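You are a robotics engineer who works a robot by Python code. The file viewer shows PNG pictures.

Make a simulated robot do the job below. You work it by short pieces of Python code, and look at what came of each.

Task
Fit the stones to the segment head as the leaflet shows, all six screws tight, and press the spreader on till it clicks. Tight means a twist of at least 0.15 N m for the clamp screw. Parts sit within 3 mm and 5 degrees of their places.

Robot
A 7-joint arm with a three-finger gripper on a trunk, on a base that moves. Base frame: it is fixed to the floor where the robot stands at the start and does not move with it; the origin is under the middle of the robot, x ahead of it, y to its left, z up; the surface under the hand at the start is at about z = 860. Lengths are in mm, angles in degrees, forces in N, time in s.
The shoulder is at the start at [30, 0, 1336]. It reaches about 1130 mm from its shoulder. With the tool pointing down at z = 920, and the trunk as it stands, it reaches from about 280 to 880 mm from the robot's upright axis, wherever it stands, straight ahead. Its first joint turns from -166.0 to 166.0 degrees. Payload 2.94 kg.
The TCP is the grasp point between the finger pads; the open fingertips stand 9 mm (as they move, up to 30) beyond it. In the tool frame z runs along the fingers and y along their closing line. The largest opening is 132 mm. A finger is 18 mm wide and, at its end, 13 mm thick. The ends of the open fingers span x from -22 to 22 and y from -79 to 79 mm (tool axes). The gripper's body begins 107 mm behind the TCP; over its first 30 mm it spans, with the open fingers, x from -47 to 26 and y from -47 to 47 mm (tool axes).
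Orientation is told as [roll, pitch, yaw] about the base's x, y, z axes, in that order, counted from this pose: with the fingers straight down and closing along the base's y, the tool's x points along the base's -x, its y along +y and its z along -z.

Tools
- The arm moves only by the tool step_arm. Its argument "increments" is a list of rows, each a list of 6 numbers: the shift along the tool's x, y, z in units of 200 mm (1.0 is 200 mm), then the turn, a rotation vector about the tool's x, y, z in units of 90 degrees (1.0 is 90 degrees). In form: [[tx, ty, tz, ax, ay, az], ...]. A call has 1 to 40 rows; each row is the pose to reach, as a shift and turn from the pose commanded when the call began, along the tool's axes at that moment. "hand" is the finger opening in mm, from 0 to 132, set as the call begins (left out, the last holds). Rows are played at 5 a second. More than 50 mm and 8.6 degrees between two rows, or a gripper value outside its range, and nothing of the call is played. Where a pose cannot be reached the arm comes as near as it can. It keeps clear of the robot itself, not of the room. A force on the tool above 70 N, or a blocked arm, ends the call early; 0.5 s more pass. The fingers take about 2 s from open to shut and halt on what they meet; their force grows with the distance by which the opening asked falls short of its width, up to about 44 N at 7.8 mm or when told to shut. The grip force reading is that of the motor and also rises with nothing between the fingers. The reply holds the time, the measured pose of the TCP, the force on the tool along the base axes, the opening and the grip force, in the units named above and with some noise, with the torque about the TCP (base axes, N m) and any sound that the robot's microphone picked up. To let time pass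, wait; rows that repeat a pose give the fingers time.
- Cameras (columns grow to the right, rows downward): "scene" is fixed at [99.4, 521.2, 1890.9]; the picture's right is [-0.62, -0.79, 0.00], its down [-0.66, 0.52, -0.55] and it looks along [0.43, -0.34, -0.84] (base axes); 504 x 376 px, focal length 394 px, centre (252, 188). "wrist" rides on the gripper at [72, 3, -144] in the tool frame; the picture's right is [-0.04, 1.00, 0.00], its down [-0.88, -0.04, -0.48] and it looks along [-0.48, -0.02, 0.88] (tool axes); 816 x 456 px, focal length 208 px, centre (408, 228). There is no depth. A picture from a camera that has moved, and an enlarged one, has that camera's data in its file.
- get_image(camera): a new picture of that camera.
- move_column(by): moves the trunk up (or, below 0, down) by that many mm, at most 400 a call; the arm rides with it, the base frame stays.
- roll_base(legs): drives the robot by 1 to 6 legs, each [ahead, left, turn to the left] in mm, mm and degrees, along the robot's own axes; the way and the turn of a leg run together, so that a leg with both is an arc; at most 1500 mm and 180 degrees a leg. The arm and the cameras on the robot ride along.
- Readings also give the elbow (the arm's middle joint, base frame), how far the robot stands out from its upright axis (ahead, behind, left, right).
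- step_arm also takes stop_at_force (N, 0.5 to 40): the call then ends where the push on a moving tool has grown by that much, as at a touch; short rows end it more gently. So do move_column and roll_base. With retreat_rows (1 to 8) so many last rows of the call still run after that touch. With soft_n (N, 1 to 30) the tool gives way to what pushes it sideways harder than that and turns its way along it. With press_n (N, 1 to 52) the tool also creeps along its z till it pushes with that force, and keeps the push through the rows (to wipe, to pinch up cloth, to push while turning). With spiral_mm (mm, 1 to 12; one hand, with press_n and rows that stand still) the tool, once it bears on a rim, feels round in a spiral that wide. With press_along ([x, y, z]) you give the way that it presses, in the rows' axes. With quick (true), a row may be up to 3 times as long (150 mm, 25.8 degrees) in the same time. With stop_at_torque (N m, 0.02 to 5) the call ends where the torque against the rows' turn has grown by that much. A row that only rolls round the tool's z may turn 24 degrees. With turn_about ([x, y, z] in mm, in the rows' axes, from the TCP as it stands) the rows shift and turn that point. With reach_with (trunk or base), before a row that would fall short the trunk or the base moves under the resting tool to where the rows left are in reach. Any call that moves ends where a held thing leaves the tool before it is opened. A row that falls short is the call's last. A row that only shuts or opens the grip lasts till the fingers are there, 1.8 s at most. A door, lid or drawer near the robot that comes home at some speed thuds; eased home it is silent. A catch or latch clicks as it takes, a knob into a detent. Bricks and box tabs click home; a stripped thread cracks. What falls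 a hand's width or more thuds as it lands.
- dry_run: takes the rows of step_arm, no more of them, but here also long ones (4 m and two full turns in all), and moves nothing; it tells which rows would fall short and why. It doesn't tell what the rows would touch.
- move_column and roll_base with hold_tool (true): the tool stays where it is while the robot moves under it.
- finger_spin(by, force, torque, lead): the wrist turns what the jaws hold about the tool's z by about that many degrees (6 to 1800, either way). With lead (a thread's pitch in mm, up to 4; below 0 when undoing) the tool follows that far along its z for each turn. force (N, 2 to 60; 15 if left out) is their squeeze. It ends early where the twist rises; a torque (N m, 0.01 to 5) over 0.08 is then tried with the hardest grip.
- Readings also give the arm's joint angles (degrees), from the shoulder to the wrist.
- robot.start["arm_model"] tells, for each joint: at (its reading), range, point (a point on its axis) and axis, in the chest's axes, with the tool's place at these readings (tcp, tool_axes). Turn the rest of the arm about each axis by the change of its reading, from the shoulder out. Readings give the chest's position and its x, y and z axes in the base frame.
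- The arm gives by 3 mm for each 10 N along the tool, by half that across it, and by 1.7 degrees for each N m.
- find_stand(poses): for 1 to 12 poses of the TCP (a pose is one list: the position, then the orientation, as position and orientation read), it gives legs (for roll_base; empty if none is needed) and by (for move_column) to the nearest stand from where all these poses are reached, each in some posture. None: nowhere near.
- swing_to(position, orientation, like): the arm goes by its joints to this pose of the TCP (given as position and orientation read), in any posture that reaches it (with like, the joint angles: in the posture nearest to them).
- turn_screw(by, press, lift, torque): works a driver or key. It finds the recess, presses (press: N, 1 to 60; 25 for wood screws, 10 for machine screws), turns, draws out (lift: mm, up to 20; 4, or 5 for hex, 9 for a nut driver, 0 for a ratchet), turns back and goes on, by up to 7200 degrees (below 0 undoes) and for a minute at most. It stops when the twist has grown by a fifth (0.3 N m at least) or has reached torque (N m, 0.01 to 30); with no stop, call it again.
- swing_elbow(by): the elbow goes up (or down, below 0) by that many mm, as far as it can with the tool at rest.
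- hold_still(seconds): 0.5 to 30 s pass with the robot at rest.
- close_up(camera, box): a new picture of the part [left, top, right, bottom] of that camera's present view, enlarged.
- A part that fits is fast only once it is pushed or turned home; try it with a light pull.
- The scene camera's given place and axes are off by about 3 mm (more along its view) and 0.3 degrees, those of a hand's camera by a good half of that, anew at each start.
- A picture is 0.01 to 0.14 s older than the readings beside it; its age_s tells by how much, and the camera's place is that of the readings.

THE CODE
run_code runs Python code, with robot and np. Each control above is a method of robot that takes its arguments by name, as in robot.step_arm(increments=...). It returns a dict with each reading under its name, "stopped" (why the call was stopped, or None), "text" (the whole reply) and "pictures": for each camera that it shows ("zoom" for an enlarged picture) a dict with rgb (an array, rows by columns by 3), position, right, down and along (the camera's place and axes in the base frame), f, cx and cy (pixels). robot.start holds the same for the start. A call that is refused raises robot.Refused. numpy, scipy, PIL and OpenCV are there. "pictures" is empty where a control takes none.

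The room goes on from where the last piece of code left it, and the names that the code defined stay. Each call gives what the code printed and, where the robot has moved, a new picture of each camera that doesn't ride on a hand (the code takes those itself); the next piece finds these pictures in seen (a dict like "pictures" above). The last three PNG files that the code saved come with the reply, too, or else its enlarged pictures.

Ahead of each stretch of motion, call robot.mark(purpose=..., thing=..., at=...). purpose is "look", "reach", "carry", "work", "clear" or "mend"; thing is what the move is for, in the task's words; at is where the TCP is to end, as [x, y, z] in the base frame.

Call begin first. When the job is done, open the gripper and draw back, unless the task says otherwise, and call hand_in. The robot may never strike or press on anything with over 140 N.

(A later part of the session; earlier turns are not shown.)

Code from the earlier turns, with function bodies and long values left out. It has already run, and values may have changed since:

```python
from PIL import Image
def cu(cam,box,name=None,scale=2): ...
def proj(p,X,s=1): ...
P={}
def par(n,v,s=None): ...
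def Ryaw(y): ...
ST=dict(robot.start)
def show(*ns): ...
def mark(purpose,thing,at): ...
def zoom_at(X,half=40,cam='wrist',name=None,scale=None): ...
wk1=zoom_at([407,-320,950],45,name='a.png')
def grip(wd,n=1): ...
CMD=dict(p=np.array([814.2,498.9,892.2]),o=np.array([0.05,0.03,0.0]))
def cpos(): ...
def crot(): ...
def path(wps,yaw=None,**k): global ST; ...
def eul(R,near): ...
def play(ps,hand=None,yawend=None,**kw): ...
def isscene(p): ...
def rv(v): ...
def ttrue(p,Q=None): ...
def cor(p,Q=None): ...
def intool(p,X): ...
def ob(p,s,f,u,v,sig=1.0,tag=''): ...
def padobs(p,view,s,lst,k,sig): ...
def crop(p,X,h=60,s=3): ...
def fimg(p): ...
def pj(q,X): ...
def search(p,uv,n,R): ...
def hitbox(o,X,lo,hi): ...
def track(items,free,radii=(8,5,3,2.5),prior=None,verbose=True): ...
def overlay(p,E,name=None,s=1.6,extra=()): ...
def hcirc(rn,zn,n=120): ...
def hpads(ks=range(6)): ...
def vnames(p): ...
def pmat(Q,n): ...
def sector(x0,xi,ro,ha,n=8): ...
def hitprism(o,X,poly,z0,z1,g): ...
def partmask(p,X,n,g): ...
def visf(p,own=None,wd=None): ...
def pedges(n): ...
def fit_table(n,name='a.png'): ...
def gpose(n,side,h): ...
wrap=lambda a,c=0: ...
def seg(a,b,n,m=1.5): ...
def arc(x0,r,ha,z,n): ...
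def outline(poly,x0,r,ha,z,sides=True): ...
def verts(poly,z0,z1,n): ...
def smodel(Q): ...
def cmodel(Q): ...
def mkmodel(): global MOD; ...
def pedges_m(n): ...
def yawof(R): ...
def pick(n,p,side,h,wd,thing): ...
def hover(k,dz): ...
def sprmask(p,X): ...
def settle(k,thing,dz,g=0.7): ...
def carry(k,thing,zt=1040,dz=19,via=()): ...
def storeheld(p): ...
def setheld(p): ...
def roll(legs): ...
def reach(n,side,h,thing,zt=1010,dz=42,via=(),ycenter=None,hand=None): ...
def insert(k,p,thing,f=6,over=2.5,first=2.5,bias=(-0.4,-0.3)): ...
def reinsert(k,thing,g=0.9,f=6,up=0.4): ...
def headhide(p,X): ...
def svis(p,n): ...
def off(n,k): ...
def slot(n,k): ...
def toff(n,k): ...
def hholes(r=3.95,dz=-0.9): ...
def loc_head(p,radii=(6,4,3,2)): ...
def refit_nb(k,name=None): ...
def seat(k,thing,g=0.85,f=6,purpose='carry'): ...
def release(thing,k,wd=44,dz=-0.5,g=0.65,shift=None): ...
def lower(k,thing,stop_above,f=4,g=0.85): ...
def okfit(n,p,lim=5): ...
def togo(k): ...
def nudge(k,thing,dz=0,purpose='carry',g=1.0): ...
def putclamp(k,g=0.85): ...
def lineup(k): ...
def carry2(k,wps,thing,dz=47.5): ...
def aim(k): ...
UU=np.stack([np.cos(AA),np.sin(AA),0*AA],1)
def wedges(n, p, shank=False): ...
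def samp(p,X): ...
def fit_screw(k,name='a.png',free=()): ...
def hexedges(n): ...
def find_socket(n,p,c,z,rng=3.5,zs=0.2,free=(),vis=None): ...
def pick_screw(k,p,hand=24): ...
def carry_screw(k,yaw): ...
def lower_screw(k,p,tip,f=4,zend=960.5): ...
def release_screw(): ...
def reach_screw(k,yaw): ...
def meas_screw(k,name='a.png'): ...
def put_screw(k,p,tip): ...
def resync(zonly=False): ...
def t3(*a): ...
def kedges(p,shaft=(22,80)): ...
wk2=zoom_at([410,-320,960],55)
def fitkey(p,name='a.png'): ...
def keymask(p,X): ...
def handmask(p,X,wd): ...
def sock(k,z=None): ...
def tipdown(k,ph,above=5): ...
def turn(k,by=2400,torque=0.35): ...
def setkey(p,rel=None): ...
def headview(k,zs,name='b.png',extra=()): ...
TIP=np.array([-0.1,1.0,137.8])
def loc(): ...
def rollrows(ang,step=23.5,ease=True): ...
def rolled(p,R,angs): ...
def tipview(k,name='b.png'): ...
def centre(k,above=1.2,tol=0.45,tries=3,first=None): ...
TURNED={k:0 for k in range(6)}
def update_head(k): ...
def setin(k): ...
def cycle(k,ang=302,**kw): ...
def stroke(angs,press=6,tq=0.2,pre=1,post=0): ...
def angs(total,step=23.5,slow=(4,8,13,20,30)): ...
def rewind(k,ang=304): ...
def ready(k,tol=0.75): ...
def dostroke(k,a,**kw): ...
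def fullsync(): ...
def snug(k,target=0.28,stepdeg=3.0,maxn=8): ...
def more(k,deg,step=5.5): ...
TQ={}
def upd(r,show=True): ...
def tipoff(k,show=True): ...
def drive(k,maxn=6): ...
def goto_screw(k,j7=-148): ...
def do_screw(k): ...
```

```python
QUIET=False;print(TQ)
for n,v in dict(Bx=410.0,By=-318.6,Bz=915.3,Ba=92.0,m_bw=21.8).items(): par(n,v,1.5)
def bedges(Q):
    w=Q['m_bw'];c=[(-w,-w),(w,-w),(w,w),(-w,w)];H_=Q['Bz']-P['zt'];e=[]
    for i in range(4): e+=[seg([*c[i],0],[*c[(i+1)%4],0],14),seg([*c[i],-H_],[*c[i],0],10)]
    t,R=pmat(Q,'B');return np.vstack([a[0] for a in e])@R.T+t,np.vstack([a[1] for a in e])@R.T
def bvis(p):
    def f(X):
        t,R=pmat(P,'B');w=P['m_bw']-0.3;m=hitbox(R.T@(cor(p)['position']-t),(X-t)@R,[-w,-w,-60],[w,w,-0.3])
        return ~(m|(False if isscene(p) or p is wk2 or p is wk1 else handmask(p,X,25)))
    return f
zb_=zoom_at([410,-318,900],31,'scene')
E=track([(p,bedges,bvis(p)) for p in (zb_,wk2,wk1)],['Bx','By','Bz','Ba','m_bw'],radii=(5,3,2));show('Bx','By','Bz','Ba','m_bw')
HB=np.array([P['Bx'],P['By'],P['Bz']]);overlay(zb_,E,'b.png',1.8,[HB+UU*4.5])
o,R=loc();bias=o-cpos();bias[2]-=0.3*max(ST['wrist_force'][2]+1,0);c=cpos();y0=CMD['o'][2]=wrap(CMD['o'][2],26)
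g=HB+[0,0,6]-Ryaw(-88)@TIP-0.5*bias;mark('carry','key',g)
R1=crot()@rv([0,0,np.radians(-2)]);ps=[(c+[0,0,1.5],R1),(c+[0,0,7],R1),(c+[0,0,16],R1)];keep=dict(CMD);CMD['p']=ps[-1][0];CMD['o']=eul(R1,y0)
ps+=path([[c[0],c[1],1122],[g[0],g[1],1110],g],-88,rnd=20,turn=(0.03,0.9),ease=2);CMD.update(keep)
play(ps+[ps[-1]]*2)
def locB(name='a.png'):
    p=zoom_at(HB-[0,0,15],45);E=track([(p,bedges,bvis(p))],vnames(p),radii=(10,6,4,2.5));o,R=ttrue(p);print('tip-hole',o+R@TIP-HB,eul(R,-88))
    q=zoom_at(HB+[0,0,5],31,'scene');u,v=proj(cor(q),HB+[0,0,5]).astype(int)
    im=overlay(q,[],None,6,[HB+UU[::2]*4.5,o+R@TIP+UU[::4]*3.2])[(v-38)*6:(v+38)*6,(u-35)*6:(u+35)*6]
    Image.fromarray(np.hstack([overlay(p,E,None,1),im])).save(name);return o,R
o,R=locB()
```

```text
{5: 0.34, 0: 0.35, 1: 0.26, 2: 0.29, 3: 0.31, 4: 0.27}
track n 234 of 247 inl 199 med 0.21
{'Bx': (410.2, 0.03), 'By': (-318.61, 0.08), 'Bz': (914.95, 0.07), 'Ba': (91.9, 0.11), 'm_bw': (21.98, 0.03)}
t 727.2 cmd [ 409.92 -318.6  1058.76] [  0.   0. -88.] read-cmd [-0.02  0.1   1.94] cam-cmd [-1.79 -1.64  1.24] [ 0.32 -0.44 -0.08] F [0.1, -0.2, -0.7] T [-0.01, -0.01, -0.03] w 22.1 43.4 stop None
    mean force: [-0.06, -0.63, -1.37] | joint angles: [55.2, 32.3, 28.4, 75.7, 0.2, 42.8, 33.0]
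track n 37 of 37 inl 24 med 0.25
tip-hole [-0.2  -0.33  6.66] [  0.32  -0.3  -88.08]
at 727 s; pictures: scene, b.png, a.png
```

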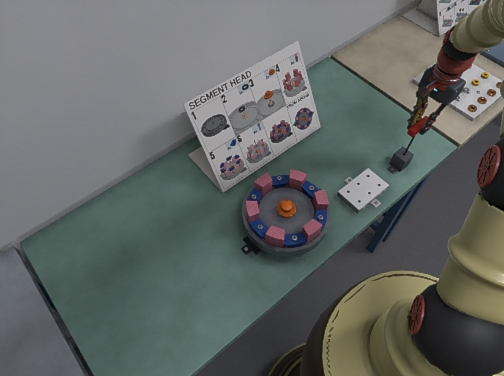

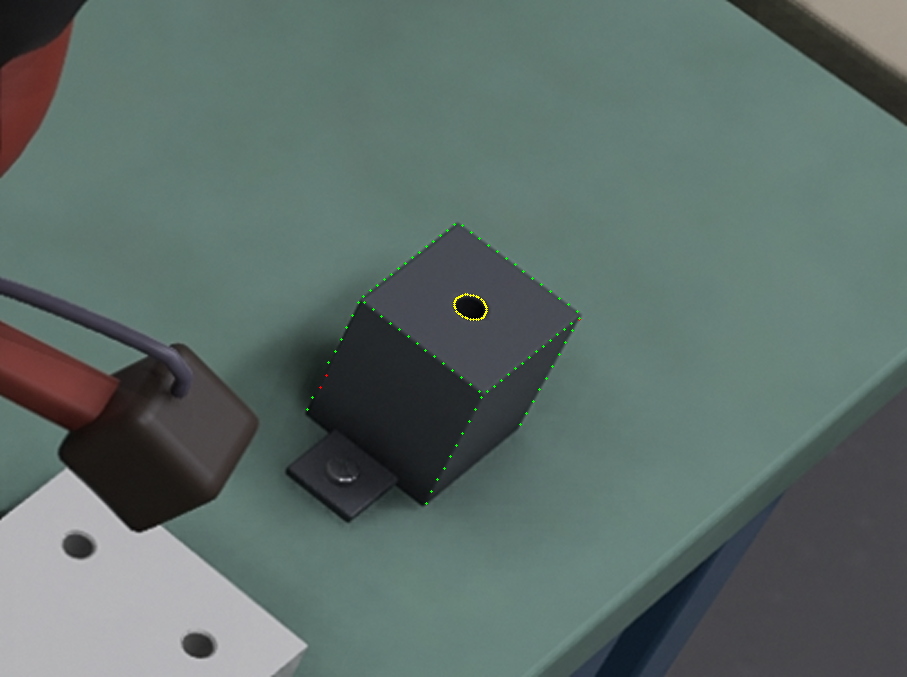

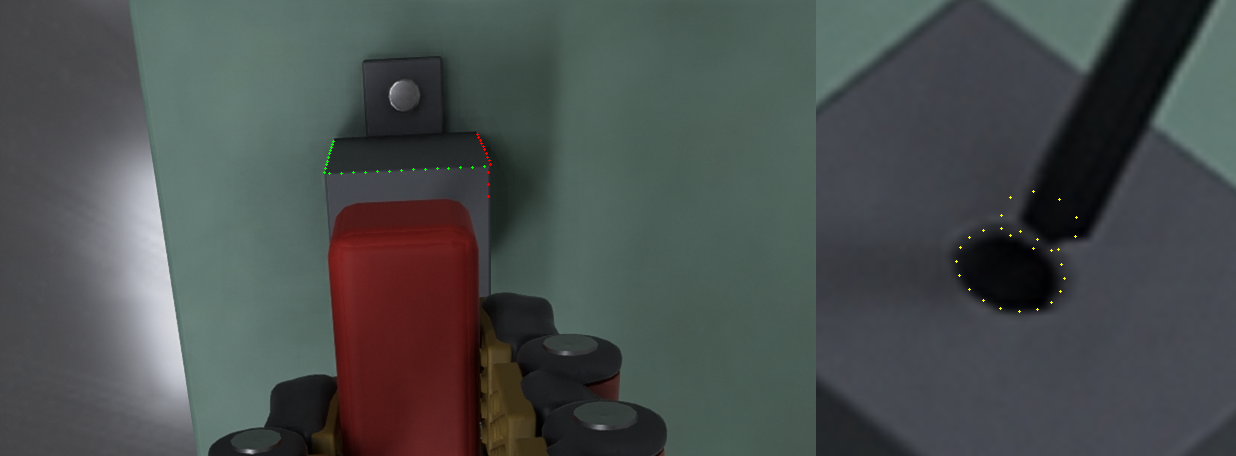

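```python
import inspect
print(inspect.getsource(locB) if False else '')
print(cpos(), TIP, HB)
try:
    r=locB()
    print(r)
except Exception as e:
    print('err',e)
```

```text
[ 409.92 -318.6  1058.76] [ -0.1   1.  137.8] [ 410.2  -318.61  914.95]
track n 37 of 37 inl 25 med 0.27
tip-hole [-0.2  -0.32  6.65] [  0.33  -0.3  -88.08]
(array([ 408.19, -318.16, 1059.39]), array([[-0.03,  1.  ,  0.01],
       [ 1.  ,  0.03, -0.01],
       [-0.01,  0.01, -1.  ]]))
at 727 s; pictures: a.png
```

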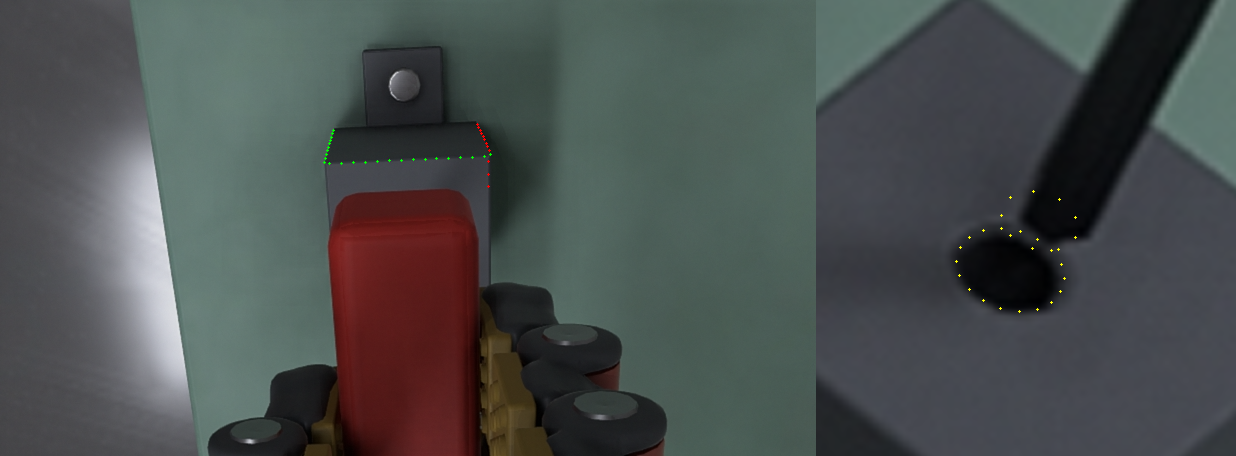

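```python
p=cpos().copy(); R=crot()
tgt=p+np.array([1.3,1.6,-4.5])
mark('carry','key',[tgt[0],tgt[1],1001])
r=play([(p+np.array([1.0,1.2,-1.5]),R),(tgt,R),(tgt,R)],stop_at_force=4)
print(r['text'][:600] if isinstance(r,dict) else r)
locB()
```

```text
t 728.4 cmd [ 411.22 -317.   1054.26] [  0.   0. -88.] read-cmd [-1.22 -0.2   1.24] cam-cmd [-2.52  0.52 -0.44] [ 0.28 -0.38 -0.04] F [-1.0, -0.8, -0.3] T [-0.02, 0.02, 0.04] w 22.1 43.2 stop None
    joint angles: [55.1, 32.6, 28.6, 75.6, 0.2, 42.4, 33.1]
clock: 728.4
position: [410.0, -317.2, 1055.5]
orientation: [0.4, -0.4, -87.9]
wrist_force: [-1.0, -0.8, -0.3]
torque: [-0.02, 0.02, 0.04]
gripper_width: 22.1
grasp_force: 43.2
joint angles: [55.1, 32.6, 28.6, 75.6, 0.2, 42.4, 33.1]
elbow: [223.4, -54.5, 1598.6]
joints allow a turn about the tool's z of: [130.0, -200.0]
trunk travel left (down, up): [-404.0, 136.0]
robot x, y, heading: [-2.0, 218.3, 0.5]
stands out: [470.0, 270.0, 270.0, 603.0]
chest position: [4.4, 215.0, 1338.2]
chest axes: [[1.0, 0.0057, -0.0036], [-0.0057, 1.0, 0.0035], [0.0037, -0.0035, 1.0]]
track n 20 of 20 inl 18 med 0.12
tip-hole [0.77 0.89 1.04] [  0.32  -0.41 -88.04]
at 728 s; pictures: scene, a.png
```

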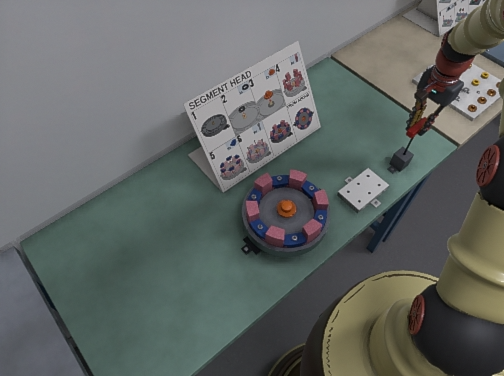

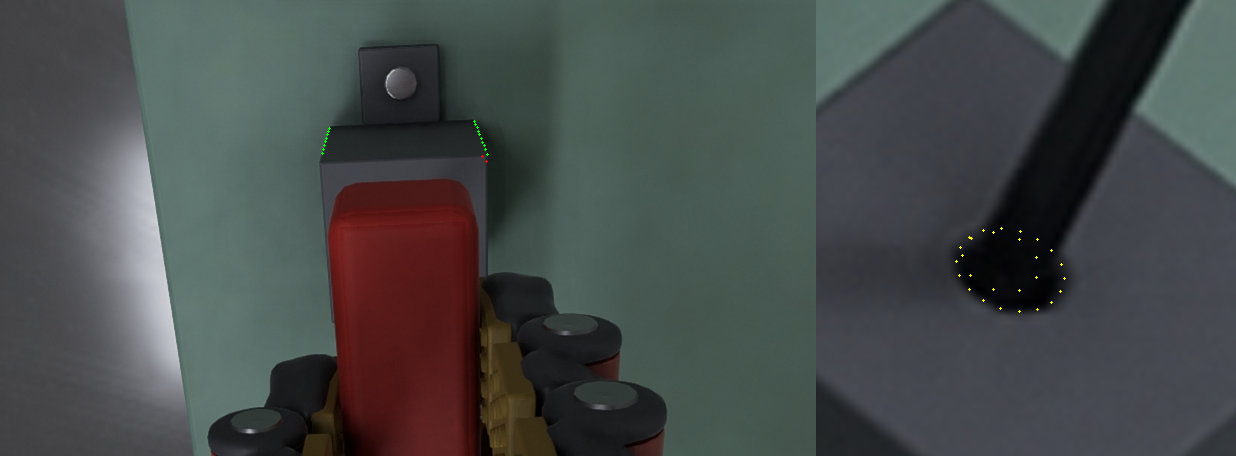

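```python
p=cpos().copy(); R=crot()
mark('carry','key',[p[0],p[1],1001])
zs=[1052,1049,1045,1040,1035,1030,1025,1020,1015,1010,1006,1003,1001.5,1000.5]
r=play([(np.array([p[0]-0.2,p[1]-0.1,z]),R) for z in zs],stop_at_force=4)
print(r['stopped'])
cu('scene',[370,100,450,180],'b.png',1.5)
```

```text
t 731.5 cmd [ 411.02 -317.1  1000.5 ] [  0.   0. -88.] read-cmd [-0.12  0.1   1.4 ] cam-cmd [-1.23 -0.12  3.13] [ 0.21 -0.23  0.02] F [-0.7, 0.4, 1.9] T [0.08, 0.09, -0.01] w 22.1 43.9 stop None
    joint angles: [55.1, 37.0, 30.0, 73.6, 0.2, 38.7, 33.1]
None
at 732 s; pictures: scene, b.png
```

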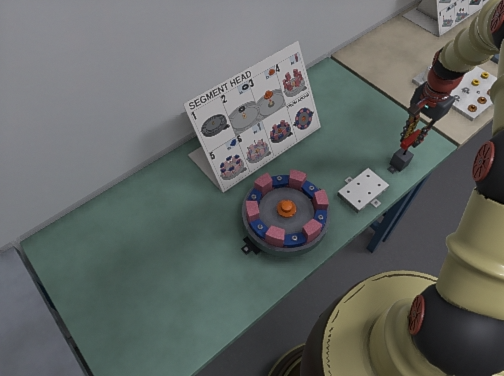

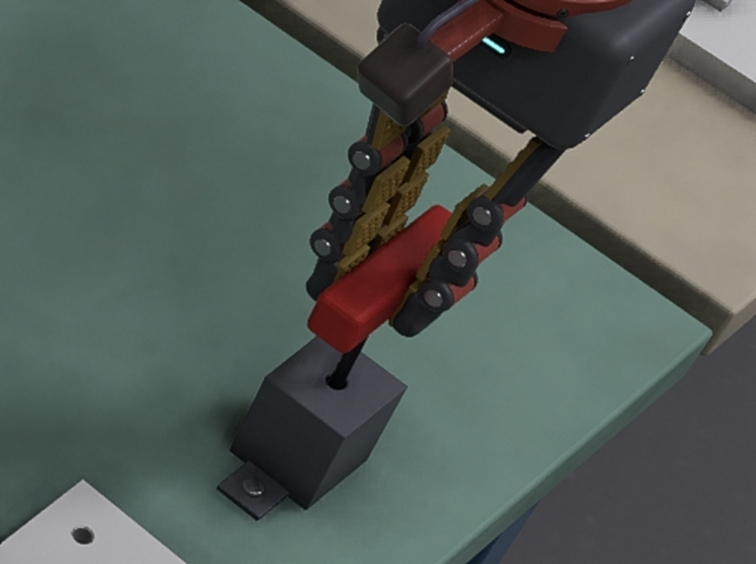

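```python
p=cpos().copy(); R=crot()
mark('clear','key',[p[0],p[1],1130])
r=grip(40)
r=play([(np.array([p[0],p[1],z]),R) for z in [1010,1028,1052]],stop_at_force=None) if False else play([(np.array([p[0],p[1],z]),R) for z in [1010,1028,1052,1080,1108,1124,1130]],hand=70)
print(r['stopped'])
cu('scene',[370,100,450,180],'b.png',1.5)
cu('scene',[228,163,344,250],'c.png',2.2)
```

```text
t 732.3 cmd [ 411.02 -317.1  1000.5 ] [  0.   0. -88.] read-cmd [-0.62 -0.6   2.6 ] cam-cmd [-1.3  -1.09  1.72] [ 0.2  -0.22  0.06] F [-0.4, -0.6, 0.0] T [0.03, 0.03, 0.01] w 40.2 0.1 stop None
    mean force: [-0.22, 0.07, 1.15] | joint angles: [55.1, 37.1, 30.0, 73.6, 0.2, 38.8, 33.1]
t 734.1 cmd [ 411.02 -317.1  1130.  ] [  0.   0. -88.] read-cmd [-1.62 -0.3  -1.1 ] cam-cmd [-2.55 -2.   -0.63] [ 0.04 -0.18  0.02] F [0.5, -0.5, -0.4] T [0.02, 0.0, -0.02] w 69.8 0.0 stop None
    joint angles: [55.2, 27.8, 26.0, 76.5, 0.1, 49.3, 33.1]
None
at 734 s; pictures: scene, b.png, c.png
```

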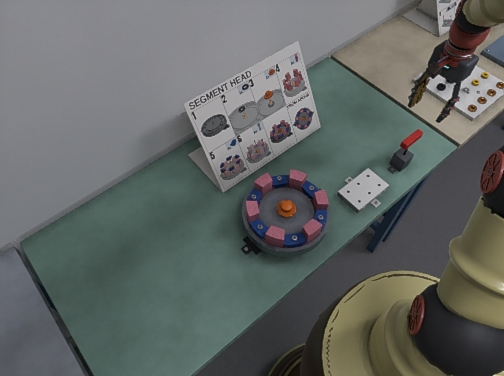

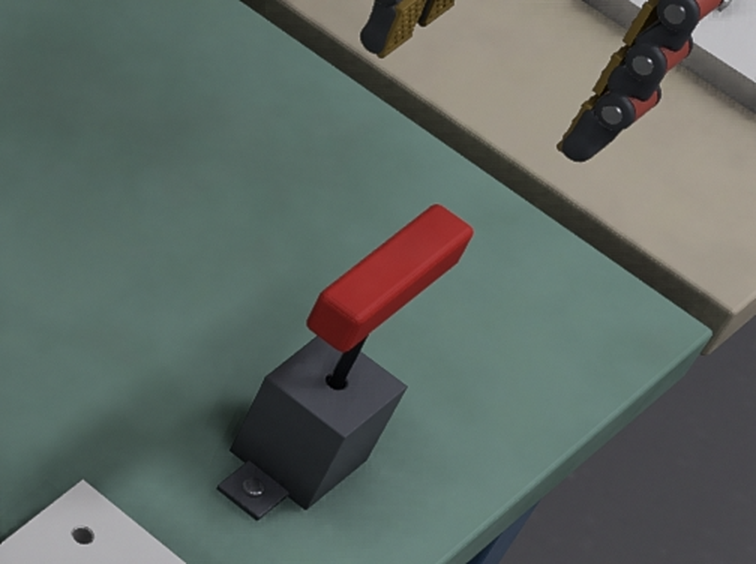

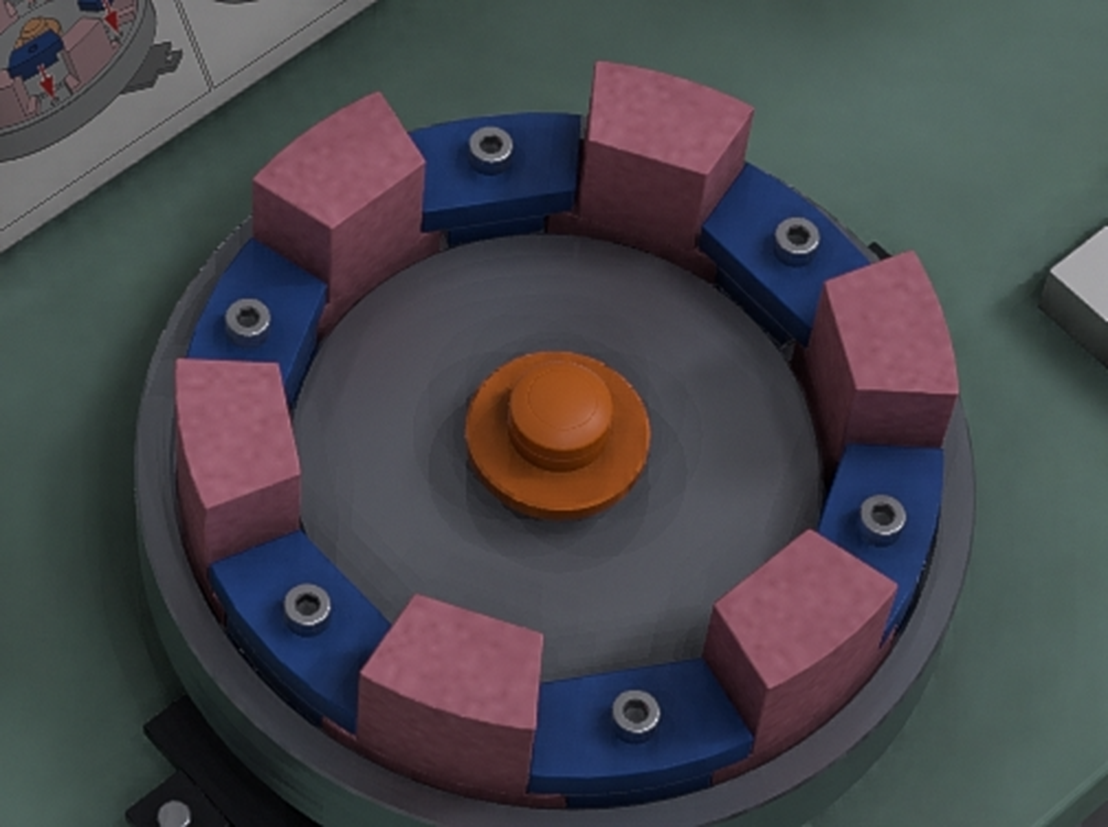

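```python
cu('scene',[180,38,330,195],'b.png',1.6)
cu('scene',[250,55,325,150],'c.png',1.8)
```

```text
at 734 s; pictures: b.png, c.png
```

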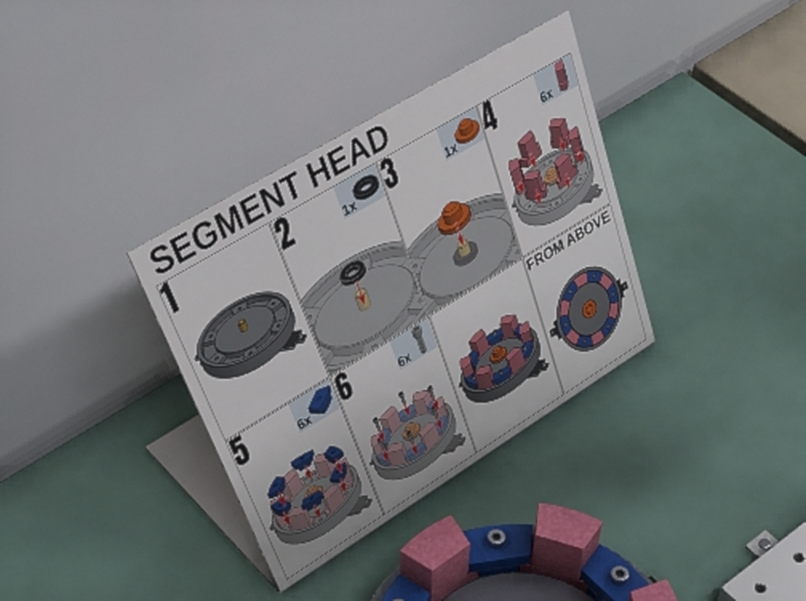

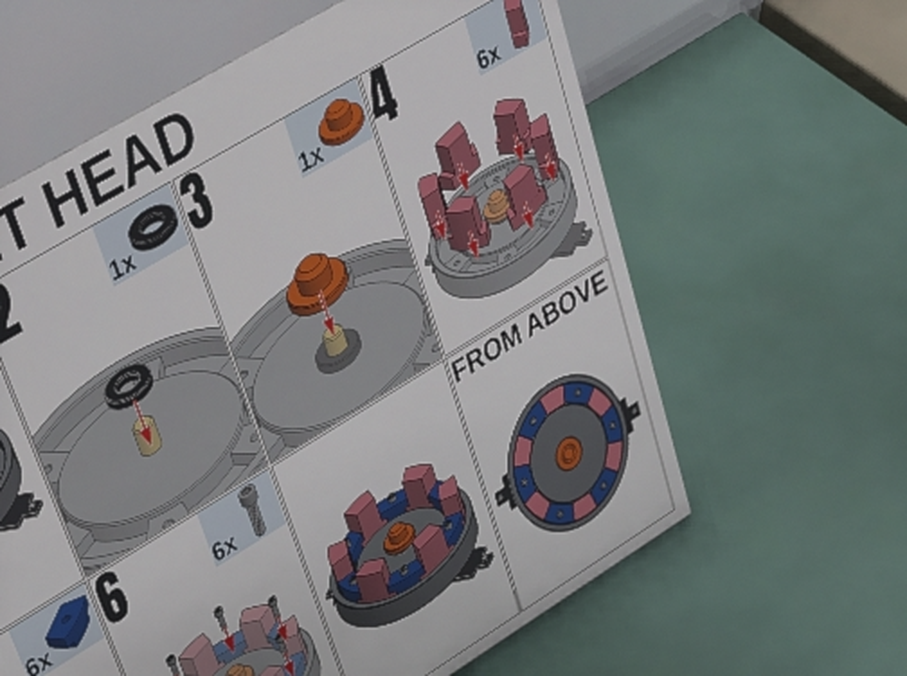

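Request:
hand_in()

```text
Handed in.
```

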